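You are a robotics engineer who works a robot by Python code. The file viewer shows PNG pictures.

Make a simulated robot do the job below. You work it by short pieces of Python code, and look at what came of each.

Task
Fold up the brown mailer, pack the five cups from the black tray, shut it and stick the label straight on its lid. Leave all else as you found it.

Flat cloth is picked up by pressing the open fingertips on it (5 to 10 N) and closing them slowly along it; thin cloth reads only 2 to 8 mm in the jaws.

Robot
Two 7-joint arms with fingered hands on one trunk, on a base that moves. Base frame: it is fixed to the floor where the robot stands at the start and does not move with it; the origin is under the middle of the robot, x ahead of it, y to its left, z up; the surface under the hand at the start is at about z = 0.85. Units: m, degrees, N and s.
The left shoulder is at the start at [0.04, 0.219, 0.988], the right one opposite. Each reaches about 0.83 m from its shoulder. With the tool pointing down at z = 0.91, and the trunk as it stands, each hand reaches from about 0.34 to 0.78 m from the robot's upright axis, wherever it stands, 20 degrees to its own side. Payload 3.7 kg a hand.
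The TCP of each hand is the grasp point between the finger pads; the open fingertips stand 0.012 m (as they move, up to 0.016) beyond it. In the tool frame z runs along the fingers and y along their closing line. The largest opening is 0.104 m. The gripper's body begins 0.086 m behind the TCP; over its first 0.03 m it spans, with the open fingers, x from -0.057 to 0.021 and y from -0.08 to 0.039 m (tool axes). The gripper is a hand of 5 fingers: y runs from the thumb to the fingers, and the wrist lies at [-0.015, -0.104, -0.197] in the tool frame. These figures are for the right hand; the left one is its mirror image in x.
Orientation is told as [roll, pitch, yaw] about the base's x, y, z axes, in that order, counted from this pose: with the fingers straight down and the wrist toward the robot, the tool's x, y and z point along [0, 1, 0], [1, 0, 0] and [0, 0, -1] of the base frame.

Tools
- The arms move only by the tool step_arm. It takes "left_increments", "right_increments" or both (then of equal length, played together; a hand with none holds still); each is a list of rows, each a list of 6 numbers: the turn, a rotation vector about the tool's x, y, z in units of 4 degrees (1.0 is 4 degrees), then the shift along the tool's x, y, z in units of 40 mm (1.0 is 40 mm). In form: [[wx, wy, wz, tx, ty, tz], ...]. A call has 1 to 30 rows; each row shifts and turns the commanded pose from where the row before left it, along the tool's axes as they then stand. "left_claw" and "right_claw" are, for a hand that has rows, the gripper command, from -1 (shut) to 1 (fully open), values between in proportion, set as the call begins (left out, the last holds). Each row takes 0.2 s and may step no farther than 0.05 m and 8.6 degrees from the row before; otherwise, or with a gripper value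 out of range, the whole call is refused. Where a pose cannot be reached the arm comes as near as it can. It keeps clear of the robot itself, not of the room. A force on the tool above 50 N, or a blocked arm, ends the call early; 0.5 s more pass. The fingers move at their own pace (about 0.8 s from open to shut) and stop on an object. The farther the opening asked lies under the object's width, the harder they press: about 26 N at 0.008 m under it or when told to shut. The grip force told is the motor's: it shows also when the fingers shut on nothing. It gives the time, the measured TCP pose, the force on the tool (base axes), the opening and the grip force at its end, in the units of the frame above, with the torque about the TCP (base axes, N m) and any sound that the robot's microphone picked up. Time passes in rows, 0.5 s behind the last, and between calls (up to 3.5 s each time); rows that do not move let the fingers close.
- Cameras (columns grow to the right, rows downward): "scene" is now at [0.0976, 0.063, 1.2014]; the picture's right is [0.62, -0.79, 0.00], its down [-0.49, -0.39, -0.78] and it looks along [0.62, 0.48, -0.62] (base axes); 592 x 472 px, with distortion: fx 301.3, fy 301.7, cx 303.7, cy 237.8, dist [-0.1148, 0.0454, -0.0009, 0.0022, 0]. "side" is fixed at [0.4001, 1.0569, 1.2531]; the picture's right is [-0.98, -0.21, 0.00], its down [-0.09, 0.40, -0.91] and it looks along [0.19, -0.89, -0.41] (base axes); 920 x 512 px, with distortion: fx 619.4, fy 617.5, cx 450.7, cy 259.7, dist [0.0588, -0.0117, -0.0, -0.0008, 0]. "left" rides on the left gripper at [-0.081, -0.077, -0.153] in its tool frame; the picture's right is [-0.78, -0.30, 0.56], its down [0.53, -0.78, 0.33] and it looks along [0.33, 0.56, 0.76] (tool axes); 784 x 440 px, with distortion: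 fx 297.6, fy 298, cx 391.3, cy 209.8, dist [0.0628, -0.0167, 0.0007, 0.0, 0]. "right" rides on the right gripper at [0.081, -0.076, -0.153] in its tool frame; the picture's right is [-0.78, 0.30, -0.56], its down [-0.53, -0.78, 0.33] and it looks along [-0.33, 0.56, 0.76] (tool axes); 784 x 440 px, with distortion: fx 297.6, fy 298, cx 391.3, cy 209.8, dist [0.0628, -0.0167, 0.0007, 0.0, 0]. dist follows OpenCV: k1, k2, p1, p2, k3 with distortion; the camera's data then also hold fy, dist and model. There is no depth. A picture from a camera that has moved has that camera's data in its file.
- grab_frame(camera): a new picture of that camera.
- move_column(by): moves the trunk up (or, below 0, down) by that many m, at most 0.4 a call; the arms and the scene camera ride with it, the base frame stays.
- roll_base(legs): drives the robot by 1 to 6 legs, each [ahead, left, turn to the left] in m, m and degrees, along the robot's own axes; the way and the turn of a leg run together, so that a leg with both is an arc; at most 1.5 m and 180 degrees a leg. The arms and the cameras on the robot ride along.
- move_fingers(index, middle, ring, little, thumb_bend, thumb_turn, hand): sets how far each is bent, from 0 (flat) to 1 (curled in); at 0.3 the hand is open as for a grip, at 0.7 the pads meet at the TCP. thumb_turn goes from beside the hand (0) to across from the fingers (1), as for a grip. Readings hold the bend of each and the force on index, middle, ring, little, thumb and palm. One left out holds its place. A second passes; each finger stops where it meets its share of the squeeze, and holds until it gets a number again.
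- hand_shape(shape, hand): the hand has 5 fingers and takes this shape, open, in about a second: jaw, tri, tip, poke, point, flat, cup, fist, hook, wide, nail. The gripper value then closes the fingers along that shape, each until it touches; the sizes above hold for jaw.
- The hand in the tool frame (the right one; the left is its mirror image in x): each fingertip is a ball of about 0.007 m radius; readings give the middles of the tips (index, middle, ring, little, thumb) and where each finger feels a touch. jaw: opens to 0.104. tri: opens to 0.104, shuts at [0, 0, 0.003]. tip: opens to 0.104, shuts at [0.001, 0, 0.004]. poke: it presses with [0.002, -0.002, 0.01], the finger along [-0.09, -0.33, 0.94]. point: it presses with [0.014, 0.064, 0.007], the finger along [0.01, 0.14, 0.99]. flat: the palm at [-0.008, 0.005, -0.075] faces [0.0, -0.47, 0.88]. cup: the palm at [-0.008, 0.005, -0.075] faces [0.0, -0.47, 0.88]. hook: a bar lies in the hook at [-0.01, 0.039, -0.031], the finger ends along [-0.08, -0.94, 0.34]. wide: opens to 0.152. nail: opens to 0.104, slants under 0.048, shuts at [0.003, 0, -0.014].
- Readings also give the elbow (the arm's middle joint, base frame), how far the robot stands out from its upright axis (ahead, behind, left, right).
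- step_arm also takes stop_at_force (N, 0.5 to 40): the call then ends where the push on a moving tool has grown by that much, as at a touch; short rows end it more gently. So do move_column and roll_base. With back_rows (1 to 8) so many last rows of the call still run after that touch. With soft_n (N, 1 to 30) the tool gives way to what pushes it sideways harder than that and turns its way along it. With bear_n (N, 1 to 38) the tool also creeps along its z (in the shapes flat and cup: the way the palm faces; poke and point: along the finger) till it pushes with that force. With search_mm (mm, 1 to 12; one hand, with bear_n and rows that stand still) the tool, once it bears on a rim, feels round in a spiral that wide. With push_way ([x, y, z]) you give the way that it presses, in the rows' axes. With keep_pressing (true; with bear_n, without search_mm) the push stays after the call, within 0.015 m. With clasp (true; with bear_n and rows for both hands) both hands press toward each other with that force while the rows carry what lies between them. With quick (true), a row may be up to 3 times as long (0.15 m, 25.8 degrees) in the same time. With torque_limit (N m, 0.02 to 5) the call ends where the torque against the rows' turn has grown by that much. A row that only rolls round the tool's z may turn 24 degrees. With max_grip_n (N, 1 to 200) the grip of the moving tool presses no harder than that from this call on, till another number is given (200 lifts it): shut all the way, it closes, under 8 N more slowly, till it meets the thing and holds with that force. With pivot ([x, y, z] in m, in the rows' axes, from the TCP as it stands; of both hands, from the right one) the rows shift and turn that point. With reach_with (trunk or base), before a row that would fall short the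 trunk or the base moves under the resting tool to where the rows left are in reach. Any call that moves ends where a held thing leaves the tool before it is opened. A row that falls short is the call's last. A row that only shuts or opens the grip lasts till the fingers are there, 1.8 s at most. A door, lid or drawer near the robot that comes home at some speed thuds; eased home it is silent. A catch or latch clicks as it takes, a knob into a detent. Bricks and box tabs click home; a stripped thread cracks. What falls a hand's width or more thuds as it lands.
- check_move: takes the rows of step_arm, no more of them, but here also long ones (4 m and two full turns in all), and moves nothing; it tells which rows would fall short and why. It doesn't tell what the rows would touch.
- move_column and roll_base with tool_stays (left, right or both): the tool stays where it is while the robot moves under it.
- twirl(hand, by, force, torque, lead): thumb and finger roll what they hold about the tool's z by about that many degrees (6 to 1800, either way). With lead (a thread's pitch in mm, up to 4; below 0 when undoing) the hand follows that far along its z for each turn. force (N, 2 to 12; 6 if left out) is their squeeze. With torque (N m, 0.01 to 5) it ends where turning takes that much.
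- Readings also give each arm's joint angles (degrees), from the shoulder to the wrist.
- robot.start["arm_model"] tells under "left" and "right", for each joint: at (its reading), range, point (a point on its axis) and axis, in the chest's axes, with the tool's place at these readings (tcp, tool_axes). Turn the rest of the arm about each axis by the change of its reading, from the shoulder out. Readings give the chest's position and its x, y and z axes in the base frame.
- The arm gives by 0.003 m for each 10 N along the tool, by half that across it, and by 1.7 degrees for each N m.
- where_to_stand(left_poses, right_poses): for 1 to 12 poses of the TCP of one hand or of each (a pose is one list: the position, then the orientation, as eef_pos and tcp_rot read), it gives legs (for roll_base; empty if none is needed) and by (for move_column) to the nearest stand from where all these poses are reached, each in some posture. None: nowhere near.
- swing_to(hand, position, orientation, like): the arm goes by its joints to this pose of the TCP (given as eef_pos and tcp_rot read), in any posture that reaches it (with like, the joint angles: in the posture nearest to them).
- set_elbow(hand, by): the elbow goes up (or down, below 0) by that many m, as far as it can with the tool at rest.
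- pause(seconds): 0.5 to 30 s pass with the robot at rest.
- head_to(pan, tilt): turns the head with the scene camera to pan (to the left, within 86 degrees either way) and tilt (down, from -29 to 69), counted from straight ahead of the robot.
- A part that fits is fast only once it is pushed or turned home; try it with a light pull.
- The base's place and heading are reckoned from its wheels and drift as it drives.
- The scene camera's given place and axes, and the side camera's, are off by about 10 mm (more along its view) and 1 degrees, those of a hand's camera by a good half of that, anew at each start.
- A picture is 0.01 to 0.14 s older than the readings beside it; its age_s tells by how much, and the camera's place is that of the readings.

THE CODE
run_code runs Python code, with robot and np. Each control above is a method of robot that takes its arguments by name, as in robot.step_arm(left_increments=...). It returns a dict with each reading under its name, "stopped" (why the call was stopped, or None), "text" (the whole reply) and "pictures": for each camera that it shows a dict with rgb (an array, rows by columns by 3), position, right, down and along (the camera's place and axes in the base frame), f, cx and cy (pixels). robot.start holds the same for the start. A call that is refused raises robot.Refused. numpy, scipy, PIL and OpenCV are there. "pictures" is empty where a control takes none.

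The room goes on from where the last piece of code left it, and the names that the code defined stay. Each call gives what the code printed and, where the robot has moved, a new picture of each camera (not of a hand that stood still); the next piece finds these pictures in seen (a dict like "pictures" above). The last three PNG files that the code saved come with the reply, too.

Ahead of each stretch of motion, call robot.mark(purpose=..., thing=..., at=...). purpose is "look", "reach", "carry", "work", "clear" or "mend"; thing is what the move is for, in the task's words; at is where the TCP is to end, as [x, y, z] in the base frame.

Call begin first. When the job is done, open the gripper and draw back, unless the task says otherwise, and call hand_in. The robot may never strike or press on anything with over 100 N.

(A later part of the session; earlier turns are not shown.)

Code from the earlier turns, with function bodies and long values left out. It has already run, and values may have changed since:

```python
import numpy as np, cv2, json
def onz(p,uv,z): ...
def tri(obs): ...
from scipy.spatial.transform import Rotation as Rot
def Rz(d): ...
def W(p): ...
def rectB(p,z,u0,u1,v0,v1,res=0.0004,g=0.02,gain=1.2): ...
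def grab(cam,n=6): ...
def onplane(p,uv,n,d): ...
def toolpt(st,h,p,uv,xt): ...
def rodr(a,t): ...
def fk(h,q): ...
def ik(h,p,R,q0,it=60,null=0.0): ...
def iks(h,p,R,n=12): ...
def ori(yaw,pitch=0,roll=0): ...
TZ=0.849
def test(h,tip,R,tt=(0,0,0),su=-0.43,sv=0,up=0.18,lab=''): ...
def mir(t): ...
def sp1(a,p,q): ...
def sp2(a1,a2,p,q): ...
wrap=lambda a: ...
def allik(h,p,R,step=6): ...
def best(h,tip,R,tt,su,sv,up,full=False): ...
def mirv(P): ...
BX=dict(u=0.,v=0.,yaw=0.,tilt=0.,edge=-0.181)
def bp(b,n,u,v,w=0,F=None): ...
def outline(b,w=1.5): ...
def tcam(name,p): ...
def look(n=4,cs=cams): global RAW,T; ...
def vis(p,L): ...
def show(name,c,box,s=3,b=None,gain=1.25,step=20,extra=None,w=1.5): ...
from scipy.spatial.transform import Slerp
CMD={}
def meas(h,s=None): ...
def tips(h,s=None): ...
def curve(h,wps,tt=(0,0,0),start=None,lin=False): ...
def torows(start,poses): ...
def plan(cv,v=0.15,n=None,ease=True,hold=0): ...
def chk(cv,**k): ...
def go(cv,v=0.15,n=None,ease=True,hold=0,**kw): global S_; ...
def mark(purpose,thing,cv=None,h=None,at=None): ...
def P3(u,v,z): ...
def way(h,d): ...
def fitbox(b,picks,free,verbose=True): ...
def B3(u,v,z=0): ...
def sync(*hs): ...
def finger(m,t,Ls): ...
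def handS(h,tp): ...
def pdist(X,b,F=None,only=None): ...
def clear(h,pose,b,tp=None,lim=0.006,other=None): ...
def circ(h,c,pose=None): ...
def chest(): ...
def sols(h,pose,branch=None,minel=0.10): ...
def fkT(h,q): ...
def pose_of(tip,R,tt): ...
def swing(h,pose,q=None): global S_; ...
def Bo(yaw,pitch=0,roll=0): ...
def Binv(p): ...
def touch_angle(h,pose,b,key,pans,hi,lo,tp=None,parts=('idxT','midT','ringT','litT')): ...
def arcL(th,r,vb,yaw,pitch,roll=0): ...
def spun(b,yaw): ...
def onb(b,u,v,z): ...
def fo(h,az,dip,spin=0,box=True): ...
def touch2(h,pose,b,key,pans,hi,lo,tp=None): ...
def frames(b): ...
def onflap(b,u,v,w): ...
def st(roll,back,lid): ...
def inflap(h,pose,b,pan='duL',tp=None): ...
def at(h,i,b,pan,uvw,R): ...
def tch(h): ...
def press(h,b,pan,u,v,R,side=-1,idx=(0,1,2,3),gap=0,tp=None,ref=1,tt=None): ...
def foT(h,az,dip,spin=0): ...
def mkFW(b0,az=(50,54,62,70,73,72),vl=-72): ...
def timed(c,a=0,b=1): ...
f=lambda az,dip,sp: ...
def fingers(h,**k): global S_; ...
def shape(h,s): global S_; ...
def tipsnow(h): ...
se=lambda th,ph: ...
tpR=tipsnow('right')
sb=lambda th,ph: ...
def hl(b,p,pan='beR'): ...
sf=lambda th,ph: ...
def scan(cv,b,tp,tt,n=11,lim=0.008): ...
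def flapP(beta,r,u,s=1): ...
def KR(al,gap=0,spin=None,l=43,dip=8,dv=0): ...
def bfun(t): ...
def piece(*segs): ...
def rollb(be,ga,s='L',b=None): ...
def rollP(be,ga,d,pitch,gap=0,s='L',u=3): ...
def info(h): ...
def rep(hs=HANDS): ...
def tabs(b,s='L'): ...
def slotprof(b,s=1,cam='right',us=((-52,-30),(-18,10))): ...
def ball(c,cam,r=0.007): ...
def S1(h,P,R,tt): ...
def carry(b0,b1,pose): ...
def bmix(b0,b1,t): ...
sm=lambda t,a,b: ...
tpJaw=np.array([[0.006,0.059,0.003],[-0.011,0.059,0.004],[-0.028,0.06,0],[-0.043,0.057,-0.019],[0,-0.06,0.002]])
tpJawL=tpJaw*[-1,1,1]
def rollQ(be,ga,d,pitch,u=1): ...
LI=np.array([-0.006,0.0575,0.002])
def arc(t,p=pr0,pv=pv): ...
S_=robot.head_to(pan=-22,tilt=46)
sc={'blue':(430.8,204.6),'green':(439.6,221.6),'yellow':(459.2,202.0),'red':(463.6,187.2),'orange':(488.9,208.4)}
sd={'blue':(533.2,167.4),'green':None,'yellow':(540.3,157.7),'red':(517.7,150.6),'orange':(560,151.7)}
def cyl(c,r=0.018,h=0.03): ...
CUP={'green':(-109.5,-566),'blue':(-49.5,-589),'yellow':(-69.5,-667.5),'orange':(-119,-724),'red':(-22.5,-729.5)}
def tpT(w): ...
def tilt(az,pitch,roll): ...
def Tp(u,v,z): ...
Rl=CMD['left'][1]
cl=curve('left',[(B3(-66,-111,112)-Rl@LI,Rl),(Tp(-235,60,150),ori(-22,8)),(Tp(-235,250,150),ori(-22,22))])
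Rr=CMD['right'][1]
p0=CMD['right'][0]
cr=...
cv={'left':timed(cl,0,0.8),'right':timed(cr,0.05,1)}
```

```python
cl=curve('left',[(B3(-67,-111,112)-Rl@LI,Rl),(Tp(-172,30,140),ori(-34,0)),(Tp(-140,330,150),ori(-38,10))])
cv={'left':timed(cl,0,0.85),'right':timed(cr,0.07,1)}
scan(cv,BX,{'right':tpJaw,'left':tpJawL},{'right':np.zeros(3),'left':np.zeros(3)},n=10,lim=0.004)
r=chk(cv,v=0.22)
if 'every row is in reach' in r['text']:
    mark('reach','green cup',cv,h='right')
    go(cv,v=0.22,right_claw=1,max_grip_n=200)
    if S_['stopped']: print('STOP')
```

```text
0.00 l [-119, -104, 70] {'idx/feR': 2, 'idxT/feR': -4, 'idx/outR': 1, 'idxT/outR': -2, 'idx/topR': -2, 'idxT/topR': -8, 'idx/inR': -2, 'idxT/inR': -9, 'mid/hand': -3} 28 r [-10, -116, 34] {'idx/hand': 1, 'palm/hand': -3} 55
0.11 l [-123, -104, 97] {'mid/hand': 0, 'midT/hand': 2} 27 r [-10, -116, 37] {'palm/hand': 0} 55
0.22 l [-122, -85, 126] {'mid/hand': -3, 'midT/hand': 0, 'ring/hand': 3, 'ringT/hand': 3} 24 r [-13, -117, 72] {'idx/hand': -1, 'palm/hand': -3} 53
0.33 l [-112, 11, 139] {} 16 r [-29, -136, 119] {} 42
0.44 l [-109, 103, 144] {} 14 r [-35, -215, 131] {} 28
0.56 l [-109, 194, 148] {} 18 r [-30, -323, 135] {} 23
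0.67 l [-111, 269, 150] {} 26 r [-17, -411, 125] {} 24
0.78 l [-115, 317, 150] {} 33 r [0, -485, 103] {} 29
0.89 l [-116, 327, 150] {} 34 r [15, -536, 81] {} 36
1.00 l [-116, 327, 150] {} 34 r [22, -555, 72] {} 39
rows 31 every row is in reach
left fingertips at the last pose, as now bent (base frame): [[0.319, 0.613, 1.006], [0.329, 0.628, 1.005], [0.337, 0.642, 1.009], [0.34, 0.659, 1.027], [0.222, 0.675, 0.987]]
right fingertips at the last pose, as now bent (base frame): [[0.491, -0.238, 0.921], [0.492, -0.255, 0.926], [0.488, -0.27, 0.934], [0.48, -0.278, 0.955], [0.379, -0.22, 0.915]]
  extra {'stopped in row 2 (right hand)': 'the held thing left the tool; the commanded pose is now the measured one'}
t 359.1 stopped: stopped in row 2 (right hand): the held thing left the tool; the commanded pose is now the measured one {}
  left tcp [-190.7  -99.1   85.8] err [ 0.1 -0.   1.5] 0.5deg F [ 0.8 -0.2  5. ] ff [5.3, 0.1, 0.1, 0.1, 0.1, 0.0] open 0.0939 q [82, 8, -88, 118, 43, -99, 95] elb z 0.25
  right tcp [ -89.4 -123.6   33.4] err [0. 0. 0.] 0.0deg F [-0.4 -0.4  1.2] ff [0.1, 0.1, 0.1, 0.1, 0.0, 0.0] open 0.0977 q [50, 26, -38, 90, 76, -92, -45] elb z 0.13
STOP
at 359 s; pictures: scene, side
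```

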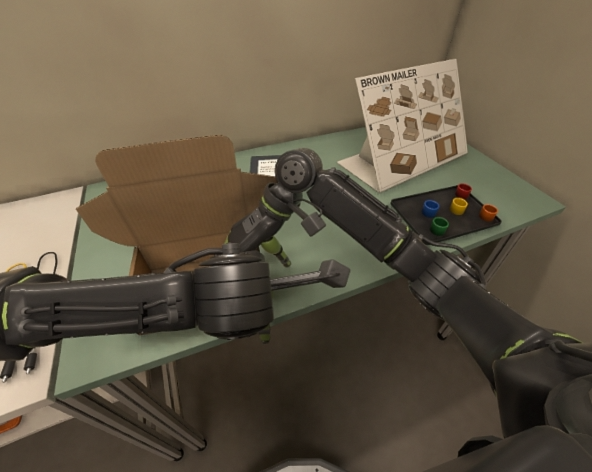

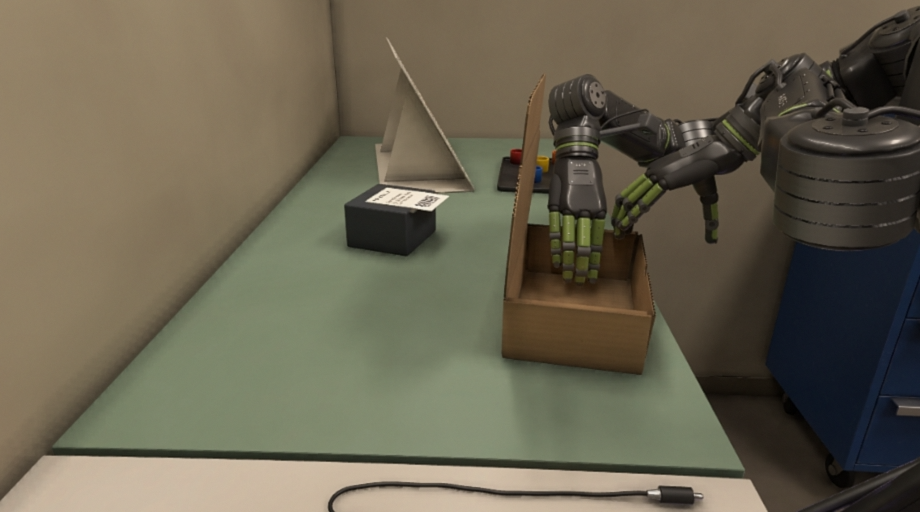

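```python
Rl=CMD['left'][1]; Rr=CMD['right'][1]; p0=CMD['right'][0]
cl=curve('left',[(B3(-70,-111,112)-Rl@LI,Rl),(Tp(-176,30,140),ori(-34,0)),(Tp(-140,330,150),ori(-38,10))])
cr=curve('right',[(p0+[-0.003,0,0.045],Rr),(B3(-24,-128,116),Bo(88,0)),(Tp(-135,-330,135),ori(35,4,-6)),(Tp(-111,-563,72),tilt(-22,5,-15))])
cv={'left':timed(cl,0,0.85),'right':timed(cr,0.07,1)}
mark('reach','green cup',cv,h='right')
go(cv,v=0.22,right_claw=1,max_grip_n=200)
if not S_['stopped']:
    shape('right','tri')
    look(4)
    ex=sum([cyl(Tp(u,v,32),0.0185,0.029) for u,v in CUP.values()],[])
    show('a.png','right',(150,0,784,440),1.9,None,step=40,gain=1.4,extra=ex)
    show('b.png','scene',(60,110,330,330),4,BX,step=20)
```

```text
t 367.9 stopped: None {}
  left tcp [-141.   329.4  150.4] err [-1.  -0.6  0.4] 1.0deg F [-0.1  0.3  0.1] ff [0.0, 0.1, 0.0, 0.0, 0.0, 0.1] open 0.0963 q [76, 89, -70, 111, 107, -51, -22] elb z 0.30
  right tcp [-110.8 -562.2   71.7] err [ 0.2  0.8 -0.3] 0.3deg F [-0.1  0.   0.6] ff [0.0, 0.1, 0.0, 0.1, 0.0, 0.1] open 0.0977 q [11, 62, 5, 105, 33, -81, 24] elb z 0.16
t 368.9 stopped: None {}
  right tcp [-110.8 -562.1   71.6] err [ 0.2  0.9 -0.4] 0.3deg F [0.8 0.6 0.5] ff [0.0, 0.0, 0.0, 0.0, 0.1, 0.2] open 0.0972 q [10, 62, 5, 105, 33, -81, 24] elb z 0.16
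[[0.008, 0.0575, 0.0031], [-0.009, 0.0587, 0.0039], [-0.0249, -0.0078, -0.0505], [-0.0369, -0.0085, -0.0562], [-0.0004, -0.0587, 0.0016]] [0.3, 0.3, 0.92, 0.93, 0.34, 0.97]
at 371 s; pictures: scene, right, left, side, a.png, b.png
```

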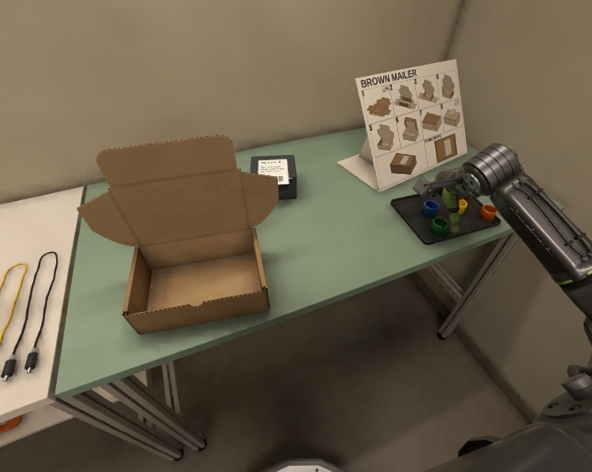

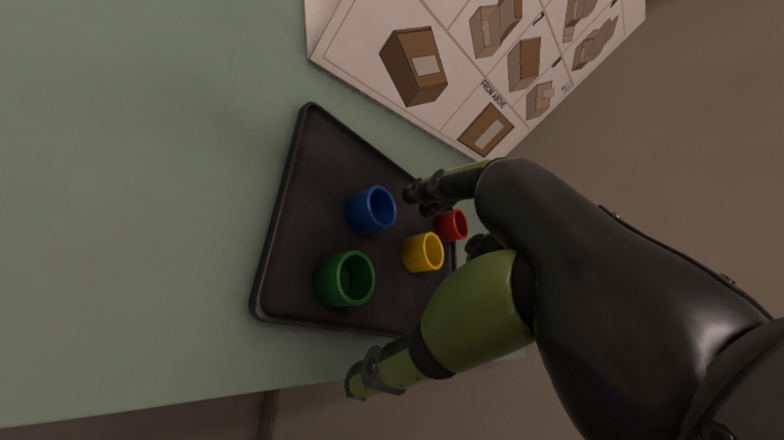

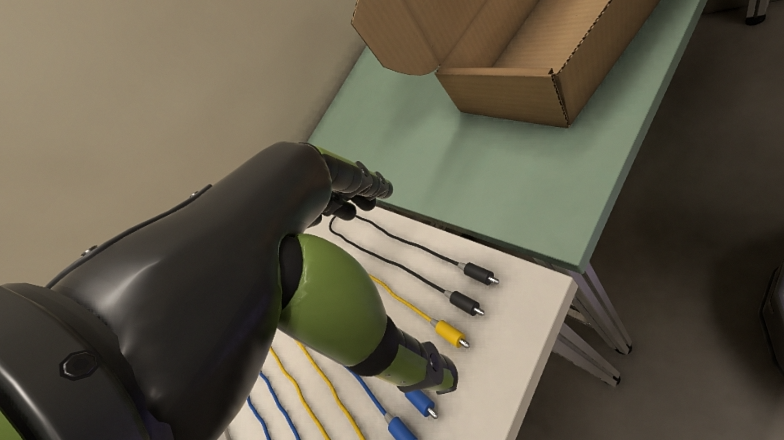

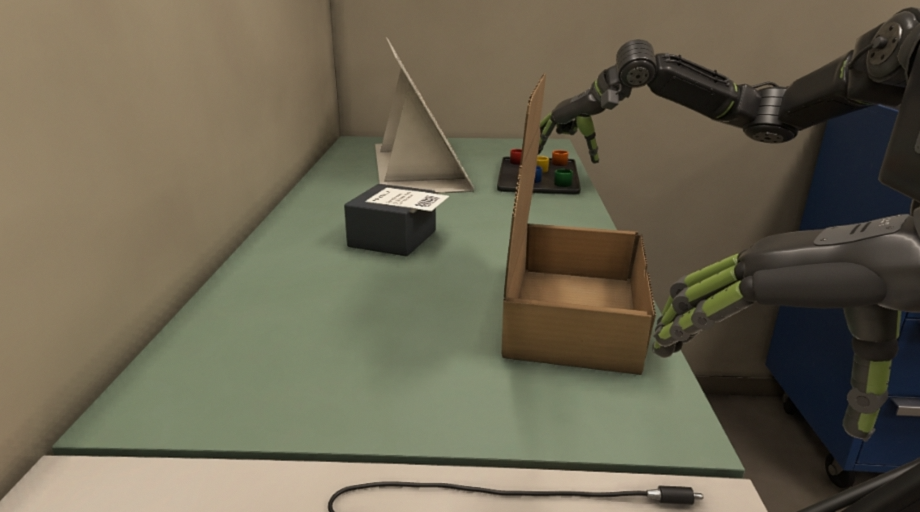

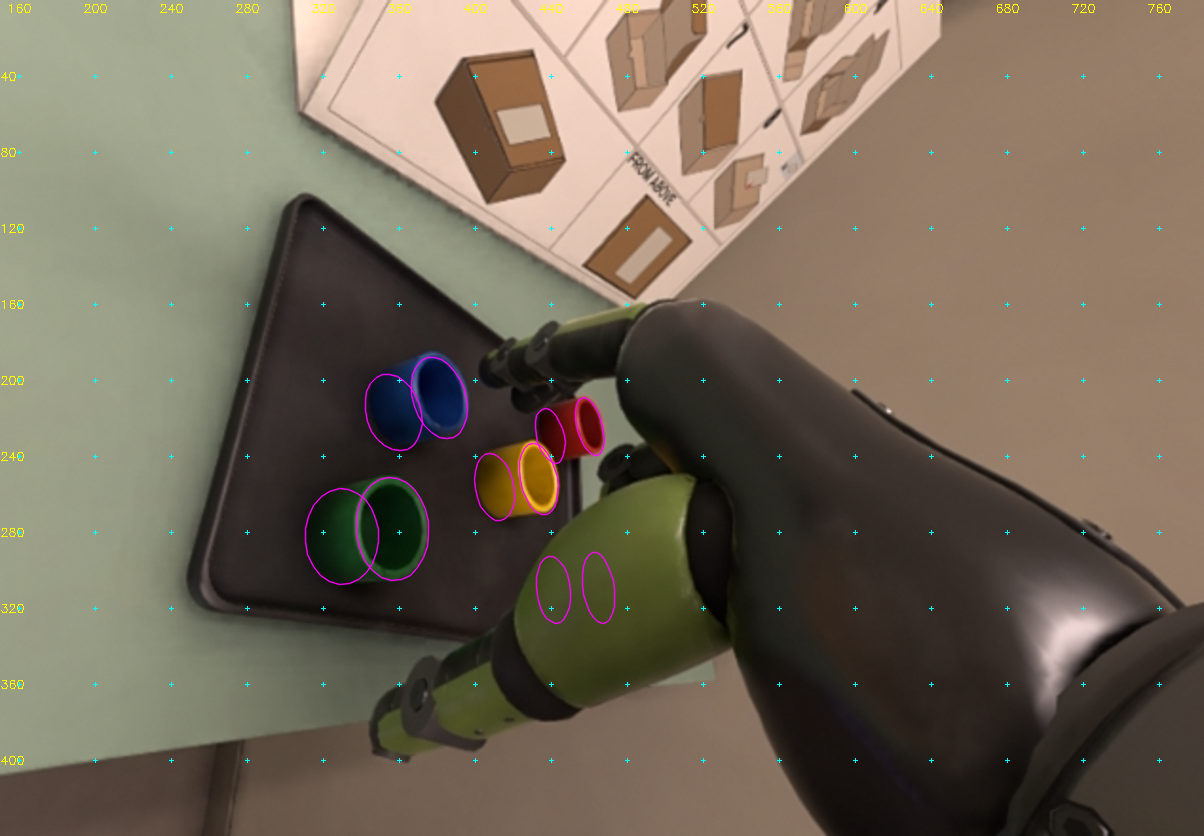

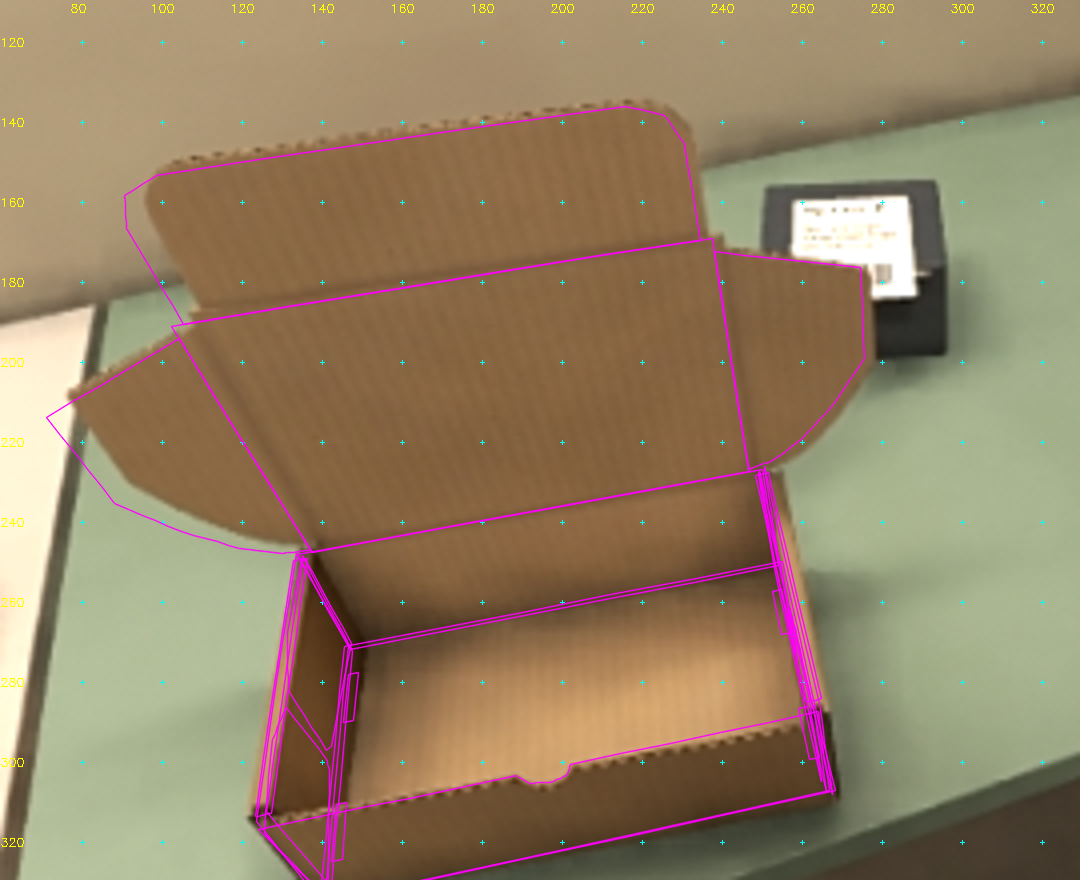

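```python
show('a.png','scene',(110,215,290,345),6.4,None,step=10)
show('b.png','side',(490,210,670,385),6,None,step=10,gain=1.4)
show('c.png','left',(340,0,680,140),3.4,None,step=20,gain=1.5)
```

```text
at 371 s; pictures: a.png, b.png, c.png
```

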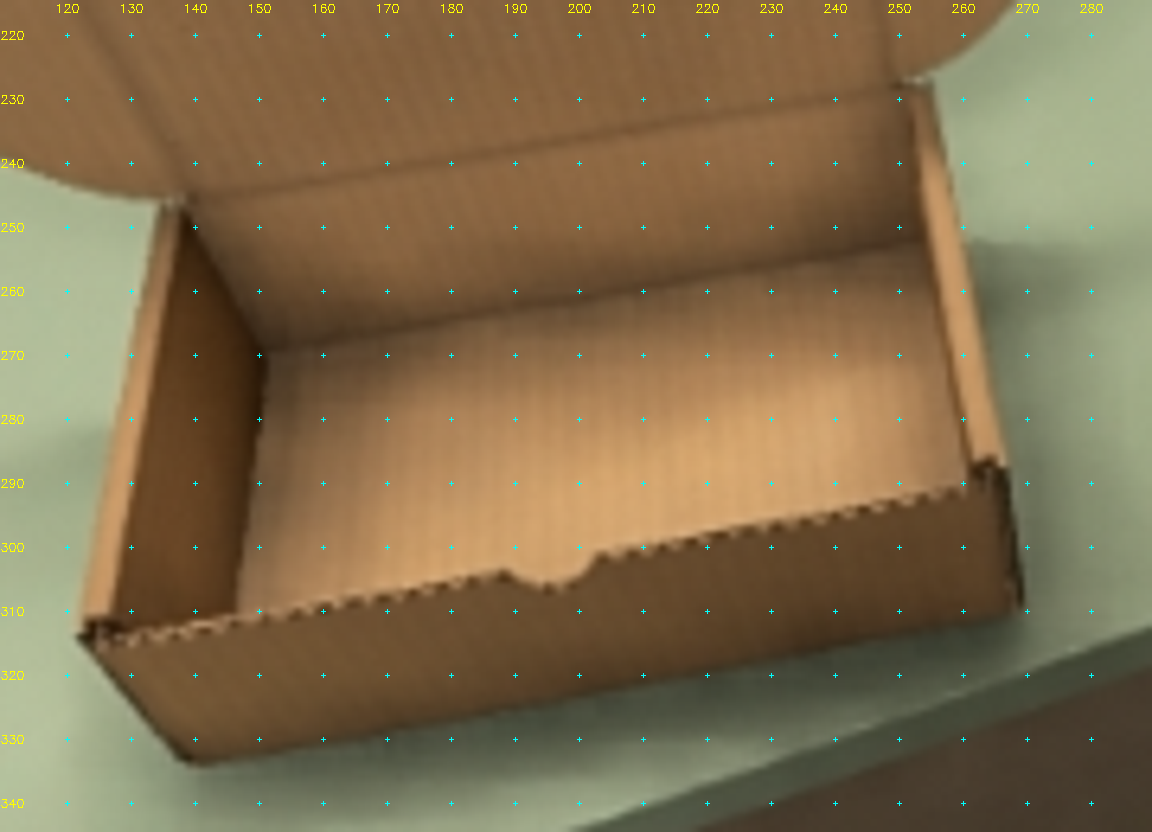

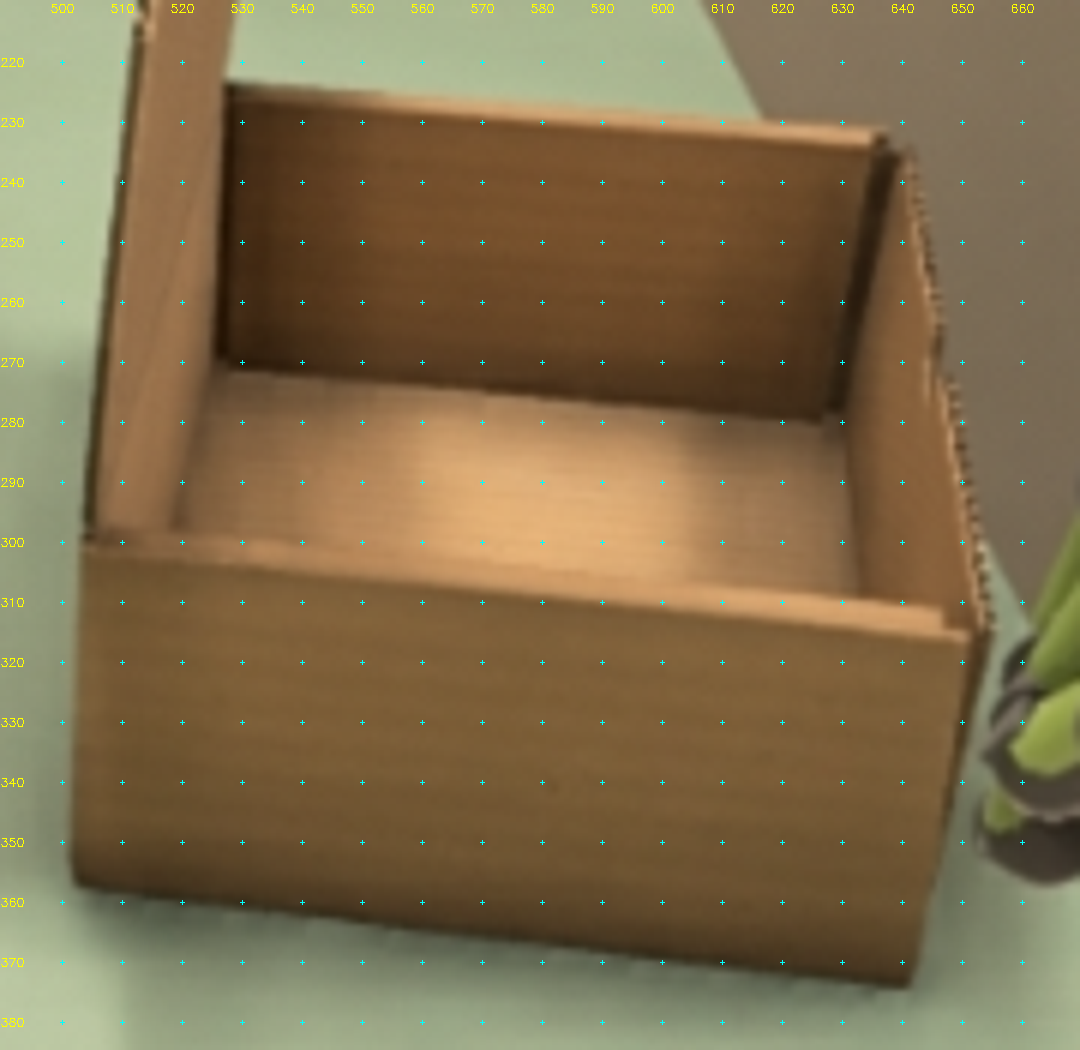

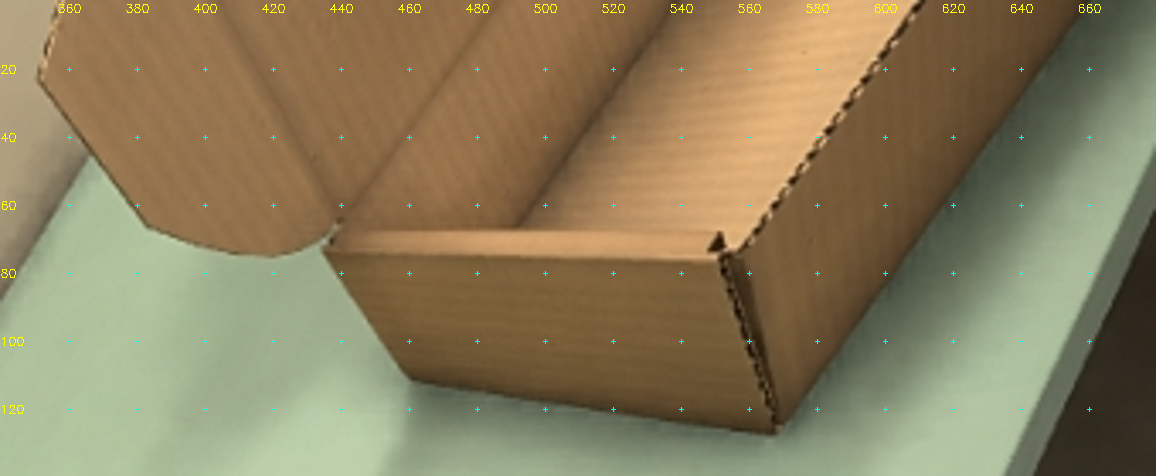

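```python
b=dict(BX)
picks=[('scene','outL',-78,120.7,-1.5,(138,333.5)),('scene','outR',-78,-120.7,-1.5,(269.5,309)),('scene','outL',-78,194.7,-1.5,(121.7,313.7)),('scene','outR',-78,-194.7,-1.5,(266.8,287.5)),
('scene','outL',78,194.7,-1.5,(134,246.5)),('scene','outR',78,-194.7,-1.5,(255,227.7)),('scene','front',-139,0,0,(195.3,306.2)),('scene','lid',302,-111,0,(239.7,168.5)),('scene','lid',302,111,0,(107,187.5)),('scene','duL',272,175,0,(76.5,208)),('scene','duR',272,-175,0,(277.5,176)),
('side','outL',78,120.7,-1.5,(501.5,357)),('side','outL',-78,120.7,-1.5,(641,374.7)),('side','outL',-78,194.7,-1.5,(651,316.7)),('side','outL',78,194.7,-1.5,(503.3,301)),('side','front',-150,118,0,(654.5,314.5)),('side','front',-150,-118,0,(641,234.7)),('side','outR',78,-194.7,0,(527,223.5)),
('left','outL',78,120.7,-1.5,(460.5,111.5)),('left','outL',-78,120.7,-1.5,(567.5,127.5)),('left','outL',78,194.7,-1.5,(435,73)),('left','outL',-78,194.7,-1.5,(551,76.5)),('left','duL',272,175,0,(350.7,23)),('left','duL',215.6,175,0,(383,66.5))]
fitbox(b,picks,['u','v','yaw','front','back','lid','duL','duR','outL','outR'])
BX.update(b)
show('a.png','scene',(60,110,330,350),4,BX,step=20)
tpt=np.array(S_['right_fingertips'])
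def tpT(w): return np.array([[0.008,w/2+0.007,0.004],[-0.009,w/2+0.007,0.004],tpt[2],tpt[3],[0,-w/2-0.008,0.003]])
PL={'green':(11,70,-12),'blue':(-13,35,-14),'yellow':(11,0,-15),'orange':(-13,-35,-16),'red':(11,-70,-22)}
done=[]
for k,(u,v,ro) in PL.items():
    R=tilt(BX['yaw'],5,ro); ps=(B3(u,v,24),R); N,X,r=handS('right',tpT(0.05)); Xw=ps[0]+X@R.T
    dd=[round(min(np.hypot(np.maximum(np.linalg.norm((Xw-c)[:,:2],axis=1)-0.0185,0),np.maximum(Xw[:,2]-TZ-0.033,0))-r)*1e3,1) for c in done]
    print(k,clear('right',ps,BX,tpT(0.05),0.008,other=('left',meas('left'),tpJawL)),dd,S1('right',ps[0],R,np.zeros(3)),S1('right',ps[0]+[0,0,0.1],R,np.zeros(3))); done.append(B3(u,v,0))
```

```text
{'u': -0.0677, 'v': -0.0114, 'yaw': -9.1095, 'front': 85.7621, 'back': 88.2378, 'lid': 6.067, 'duL': 4.645, 'duR': -3.5335, 'outL': 89.6711, 'outR': 89.9079} [ 1.   1.6  0.3  1.7 -0.3  0.4 -0.2  0.6  0.6  0.4  0.2 -0.1  1.6  0.6
  0.7 -0.2 -0.5 -0.3 -0.8  0.6 -0.1  0.  -0.4 -0.8  0.6 -1.3 -0.8 -1.5
 -0.1 -0.9 -0.4  0.   0.3 -1.5 -0.5 -0.4  0.2 -0.5  1.1  0.5 -0.6 -0.
 -1.2  0.  -1.1  1.9  0.4  2.4]
green {'thbT/base': 7, 'mid/back': 6} [] None None
blue {'thbT/base': 7, 'thb/front': 6} [np.float64(2.2)] None None
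yellow {'thbT/base': 7, 'mid/back': 6} [np.float64(44.2), np.float64(8.9)] [(25, [90, 2, -108, 86, 51, -90, 95])] [(25, [106, 2, -108, 89, 66, -90, 92])]
orange {'thbT/base': 7, 'thb/front': 6} [np.float64(64.4), np.float64(43.8), np.float64(2.1)] [(26, [101, 3, -120, 97, 59, -85, 105])] [(28, [113, 6, -114, 100, 70, -87, 98])]
red {'thbT/base': 7, 'mid/back': 6} [np.float64(89.6), np.float64(62.9), np.float64(41.6), np.float64(7.5)] [(27, [100, 6, -120, 96, 57, -87, 98])] [(27, [116, 6, -120, 98, 72, -85, 93])]
at 371 s; pictures: a.png
```

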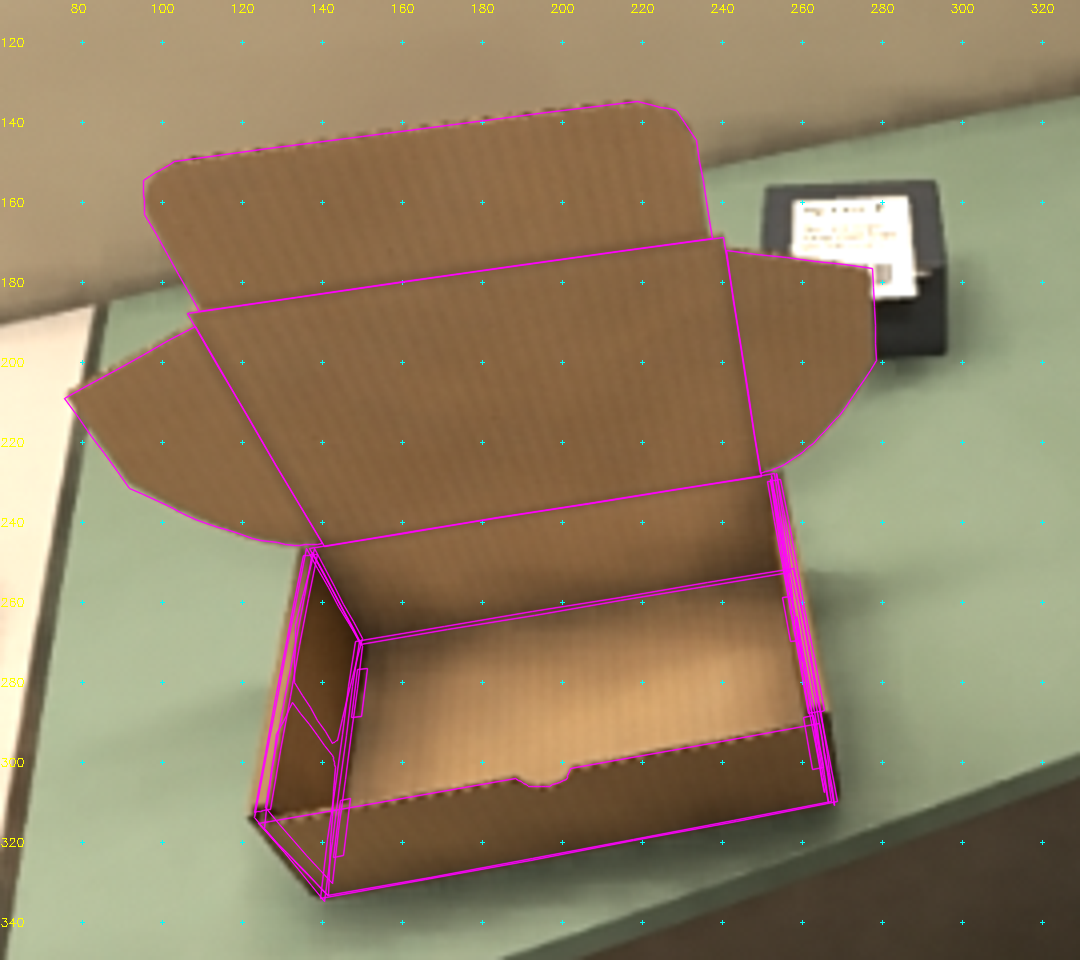

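```python
def cupclear(ps,done,w=0.05):
    N,X,r=handS('right',tpT(w)); Xw=ps[0]+X@ps[1].T
    return min([min(np.hypot(np.maximum(np.linalg.norm((Xw-c)[:,:2],axis=1)-0.0185,0),np.maximum(Xw[:,2]-TZ-0.033,0))-r)*1e3 for c in done]+[99])
PLc={'green':(11,70),'blue':(-12,33),'yellow':(12,-1),'orange':(-12,-37),'red':(12,-70)}
done=[]
for k,(u,v) in PLc.items():
    out=[]
    for az in (-5,5,15,25,35):
        for ro in (0,-8,-15,-22):
            R=tilt(BX['yaw']+az,5,ro); ps=(B3(u,v,24),R)
            cb=min([x for kk,x in clear('right',ps,BX,tpT(0.05),0.02).items() if 'base' not in kk and 'table' not in kk]+[20]); cc=cupclear(ps,done)
            if cb>=4 and cc>=2:
                s=sols('right',ps,False); s2=sols('right',(ps[0]+[0,0,0.1],R),False)
                if s and s2: out.append((az,ro,cb,round(cc),round(min(s[0][0],s2[0][0]))))
    print(k,out); done.append(B3(u,v,0))
```

```text
green [(5, 0, 6, 99, 25), (15, 0, 6, 99, 29), (15, -8, 7, 99, 25), (25, 0, 6, 99, 32)]
blue [(-5, 0, 8, 7, 26), (-5, -8, 8, 8, 16)]
yellow [(-5, 0, 6, 5, 32), (-5, -8, 6, 5, 27), (-5, -15, 5, 5, 22), (5, 0, 5, 11, 36), (5, -8, 5, 12, 31), (5, -15, 6, 11, 27), (5, -22, 6, 10, 23), (15, 0, 5, 16, 41), (15, -8, 6, 17, 35), (15, -15, 8, 17, 31), (15, -22, 9, 17, 27), (25, 0, 6, 21, 41), (25, -8, 9, 22, 40), (25, -15, 11, 23, 36), (25, -22, 13, 22, 31), (35, 0, 10, 21, 41), (35, -8, 13, 21, 41), (35, -15, 16, 20, 41), (35, -22, 18, 16, 37)]
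orange [(-5, 0, 8, 6, 33), (-5, -8, 8, 6, 28), (-5, -15, 9, 6, 25), (-5, -22, 9, 6, 19)]
red [(-5, -15, 5, 4, 27), (-5, -22, 5, 3, 26), (5, -15, 6, 10, 31), (5, -22, 6, 9, 27), (15, -8, 4, 16, 34), (15, -15, 8, 16, 33), (15, -22, 9, 16, 31), (25, -8, 5, 21, 32), (25, -15, 11, 22, 33), (25, -22, 13, 21, 34), (35, -8, 6, 20, 32), (35, -15, 12, 18, 31), (35, -22, 14, 15, 31)]
at 371 s; pictures: none, as the robot has not moved
```

```python
ORD=['green','blue','yellow','orange','red']
PLo={'green':(15,0),'blue':(-4,0),'yellow':(15,-4),'orange':(-4,-3),'red':(22,-15)}; GAZ={'green':-22,'blue':-20,'yellow':-25,'orange':-28,'red':-27}
def graspP(k): u,v=CUP[k]; return Tp(u,v,23),tilt(GAZ[k],5,PLo[k][1])
def placeP(k): u,v=PLc[k]; return B3(u,v,24.3),tilt(BX['yaw']+PLo[k][0],5,PLo[k][1])
def via(k):
    u,v=PLc[k]; P,R=placeP(k); G,RG=graspP(k); Rm=Slerp([0,1],Rot.from_matrix([RG,R]))
    w=[(G+[0,0.004,0.032],RG),(G+[-0.005,0.07,0.07],Rm(0.1).as_matrix()),(B3(-22,-215,116),Rm(0.7).as_matrix())]
    if v>-50: w+=[(B3(u-8,v-42,116),R),(B3(u-1,v-5,80),R)]
    else: w+=[(B3(u-8,v-22,117),R),(B3(u-1,v-2,85),R)]
    return w+[(B3(u,v,48),R),(P,R)]
def cupscan(c,w=0.037,held=True,n=25):
    worst={}
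    for t in np.linspace(0,1,n):
        ps=c[0](t)
        for kk,x in clear('right',ps,BX,tpT(w),0.008,other=('left',meas('left'),tpJawL)).items(): worst[kk]=min(worst.get(kk,99),x)
        if held:
            th=np.linspace(0,2*np.pi,12); Xc=ps[0]+np.c_[0.0185*np.cos(th),0.0185*np.sin(th),0*th-0.021]
            for nme,d in pdist(Xc,BX).items():
                if nme!='base' and d.min()<0.01: worst['cup/'+nme]=min(worst.get('cup/'+nme,99),int(d.min()*1e3))
    return worst
G,RG=graspP('green')
cv={'right':curve('right',[(G+[0,0,0.02],RG),(G,RG)])}; mark('reach','green cup',cv)
go(cv,n=5,right_claw=0.06); info('right')
cc=curve('right',via('green')); print(cupscan(cc)); chk({'right':cc},v=0.2)
look(4,['right']); show('a.png','right',(280,150,520,400),4,None,step=20,gain=1.6,extra=sum([cyl(Tp(u,v,32),0.0185,0.029) for u,v in CUP.values()],[]))
```

```text
t 372.5 stopped: None {}
  left tcp [-140.9  329.5  150.4] err [-0.9 -0.5  0.4] 0.9deg F [0.2 0.7 0.2] ff [0.0, 0.1, 0.1, 0.0, 0.0, 0.1] open 0.0963 q [76, 89, -70, 111, 107, -51, -22] elb z 0.30
  right tcp [-108.1 -567.1   21.8] err [ 1.4 -1.1 -1.2] 0.3deg F [0.5 0.  1.7] ff [0.1, 0.0, 0.0, 0.1, 1.6, 0.1] open 0.0527 q [2, 55, 15, 98, 42, -70, 20] elb z 0.12
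[[0.008, 0.034, 0.0037], [-0.0083, 0.0339, 0.004], [-0.0253, -0.0063, -0.0556], [-0.0362, -0.0079, -0.0614], [0.0005, -0.0333, 0.0029]] [0.49, 0.49, 0.95, 0.96, 0.5, 1.0] grip 0.0
[[83.0, -555.0, 21.0], [80.0, -571.0, 21.0], [32.0, -577.0, 77.0], [27.0, -587.0, 82.0], [16.0, -547.0, 16.0]] [None, None, None, None, [-0.0062, -0.0375, 0.0062]] {}
{'mid/lid': 7, 'thbT/base': 8}
rows 20 every row is in reach
right fingertips at the last pose, as now bent (base frame): [[0.44, 0.407, 0.872], [0.444, 0.391, 0.872], [0.403, 0.364, 0.927], [0.404, 0.352, 0.934], [0.373, 0.382, 0.867]]
at 373 s; pictures: scene, right, side, a.png
```

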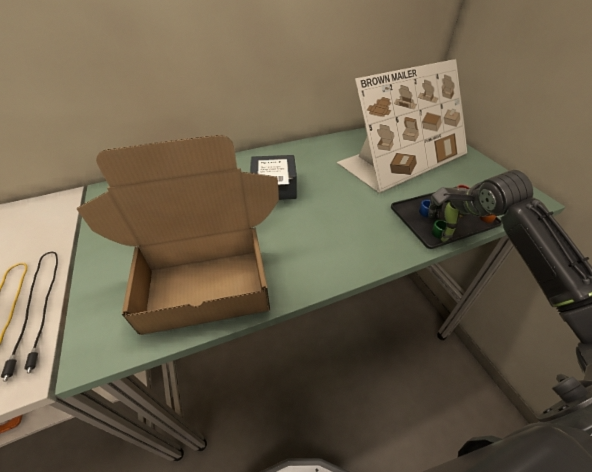

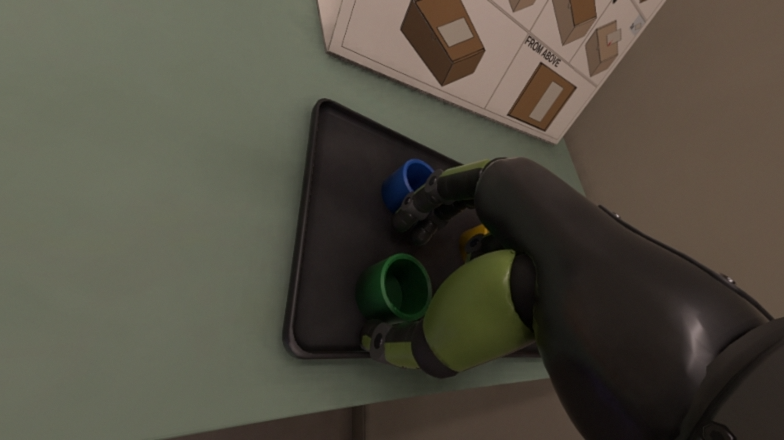

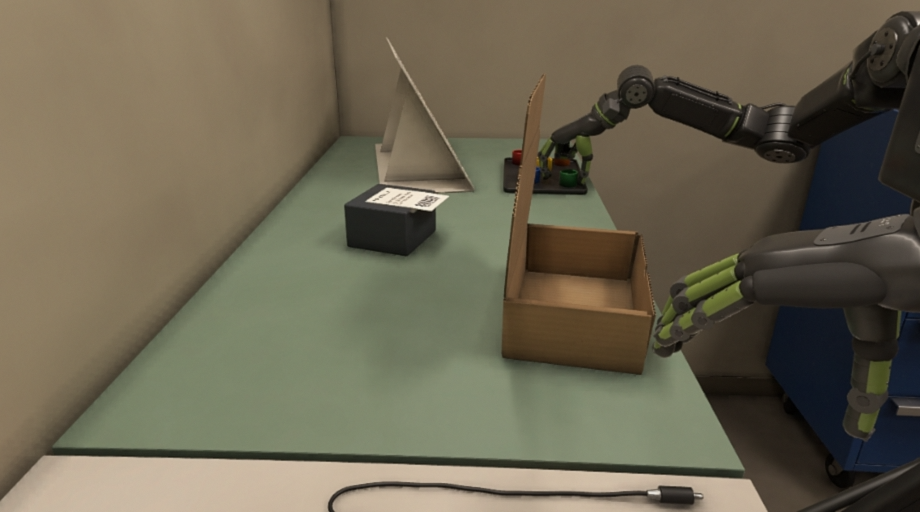

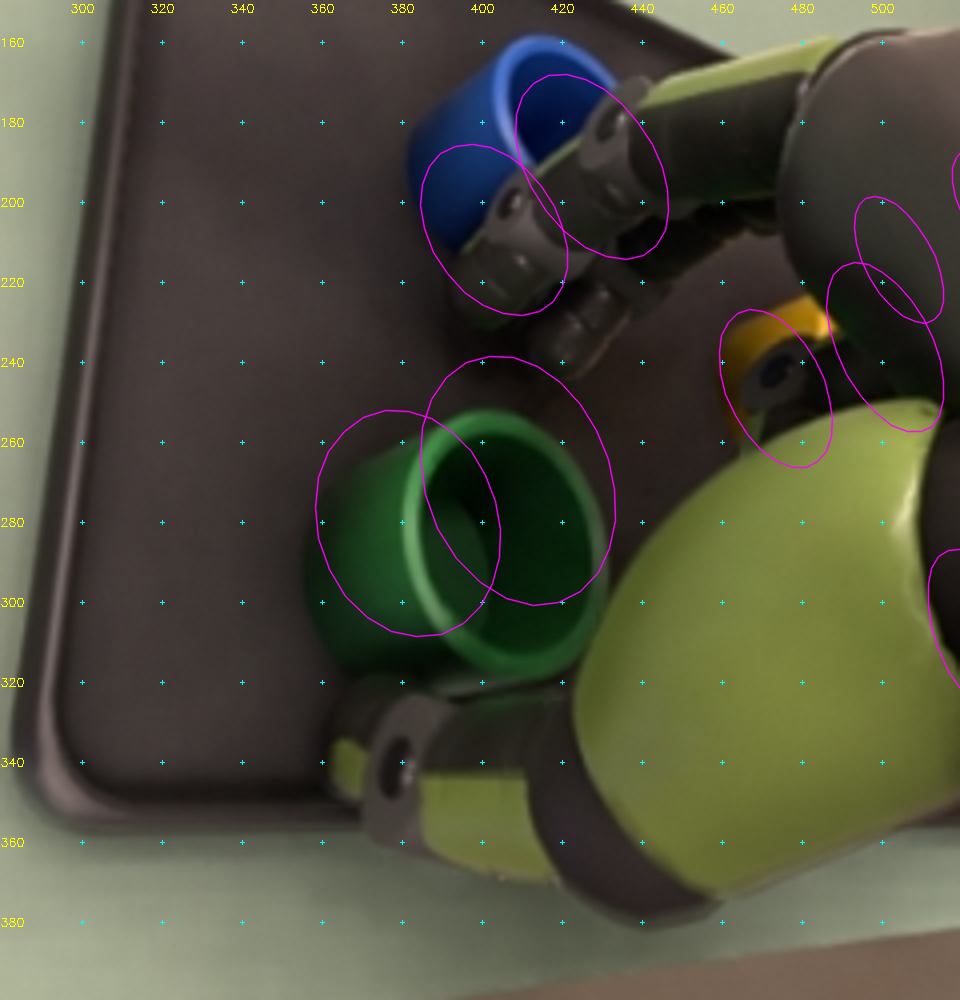

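```python
p,R=CMD['right']
cv={'right':curve('right',[(p+[0,0,0.002],R)])}; mark('reach','green cup',cv)
go(cv,n=1,hold=2,right_claw=-1,max_grip_n=9); info('right')
look(4,['right','scene','side']); ex=sum([cyl(Tp(u,v,32),0.0185,0.029) for u,v in CUP.values()],[])
show('a.png','right',(280,130,520,380),4,None,step=20,gain=1.6,extra=ex)
show('b.png','scene',(380,165,520,255),8,None,step=10,gain=1.3,extra=ex)
```

```text
t 374.6 stopped: None {}
  left tcp [-141.1  329.3  150.5] err [-1.1 -0.7  0.5] 0.9deg F [0.1 0.1 1. ] ff [0.1, 0.1, 0.1, 0.1, 0.0, 0.0] open 0.0963 q [76, 89, -70, 111, 107, -51, -22] elb z 0.30
  right tcp [-110.2 -565.3   22.9] err [-0.7  0.7 -2.1] 0.3deg F [ 0.2 -0.8  0.8] ff [0.5, 1.3, 0.0, 0.0, 1.5, 0.0] open 0.031 q [2, 55, 16, 98, 42, -70, 20] elb z 0.13
[[0.0092, 0.0209, 0.0038], [-0.0088, 0.0213, 0.0047], [-0.0253, -0.0063, -0.0556], [-0.0362, -0.0079, -0.0614], [0.0009, -0.0261, 0.0037]] [0.59, 0.59, 0.95, 0.96, 0.57, 1.0] grip 0.0
[[68.0, -549.0, 21.0], [65.0, -567.0, 20.0], [29.0, -576.0, 78.0], [25.0, -586.0, 84.0], [21.0, -547.0, 17.0]] [[0.0056, 0.0149, 0.0023], [-0.0059, 0.0159, 0.0045], None, None, [0.0014, -0.0196, 0.0039]] {}
at 376 s; pictures: scene, right, side, a.png, b.png
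```

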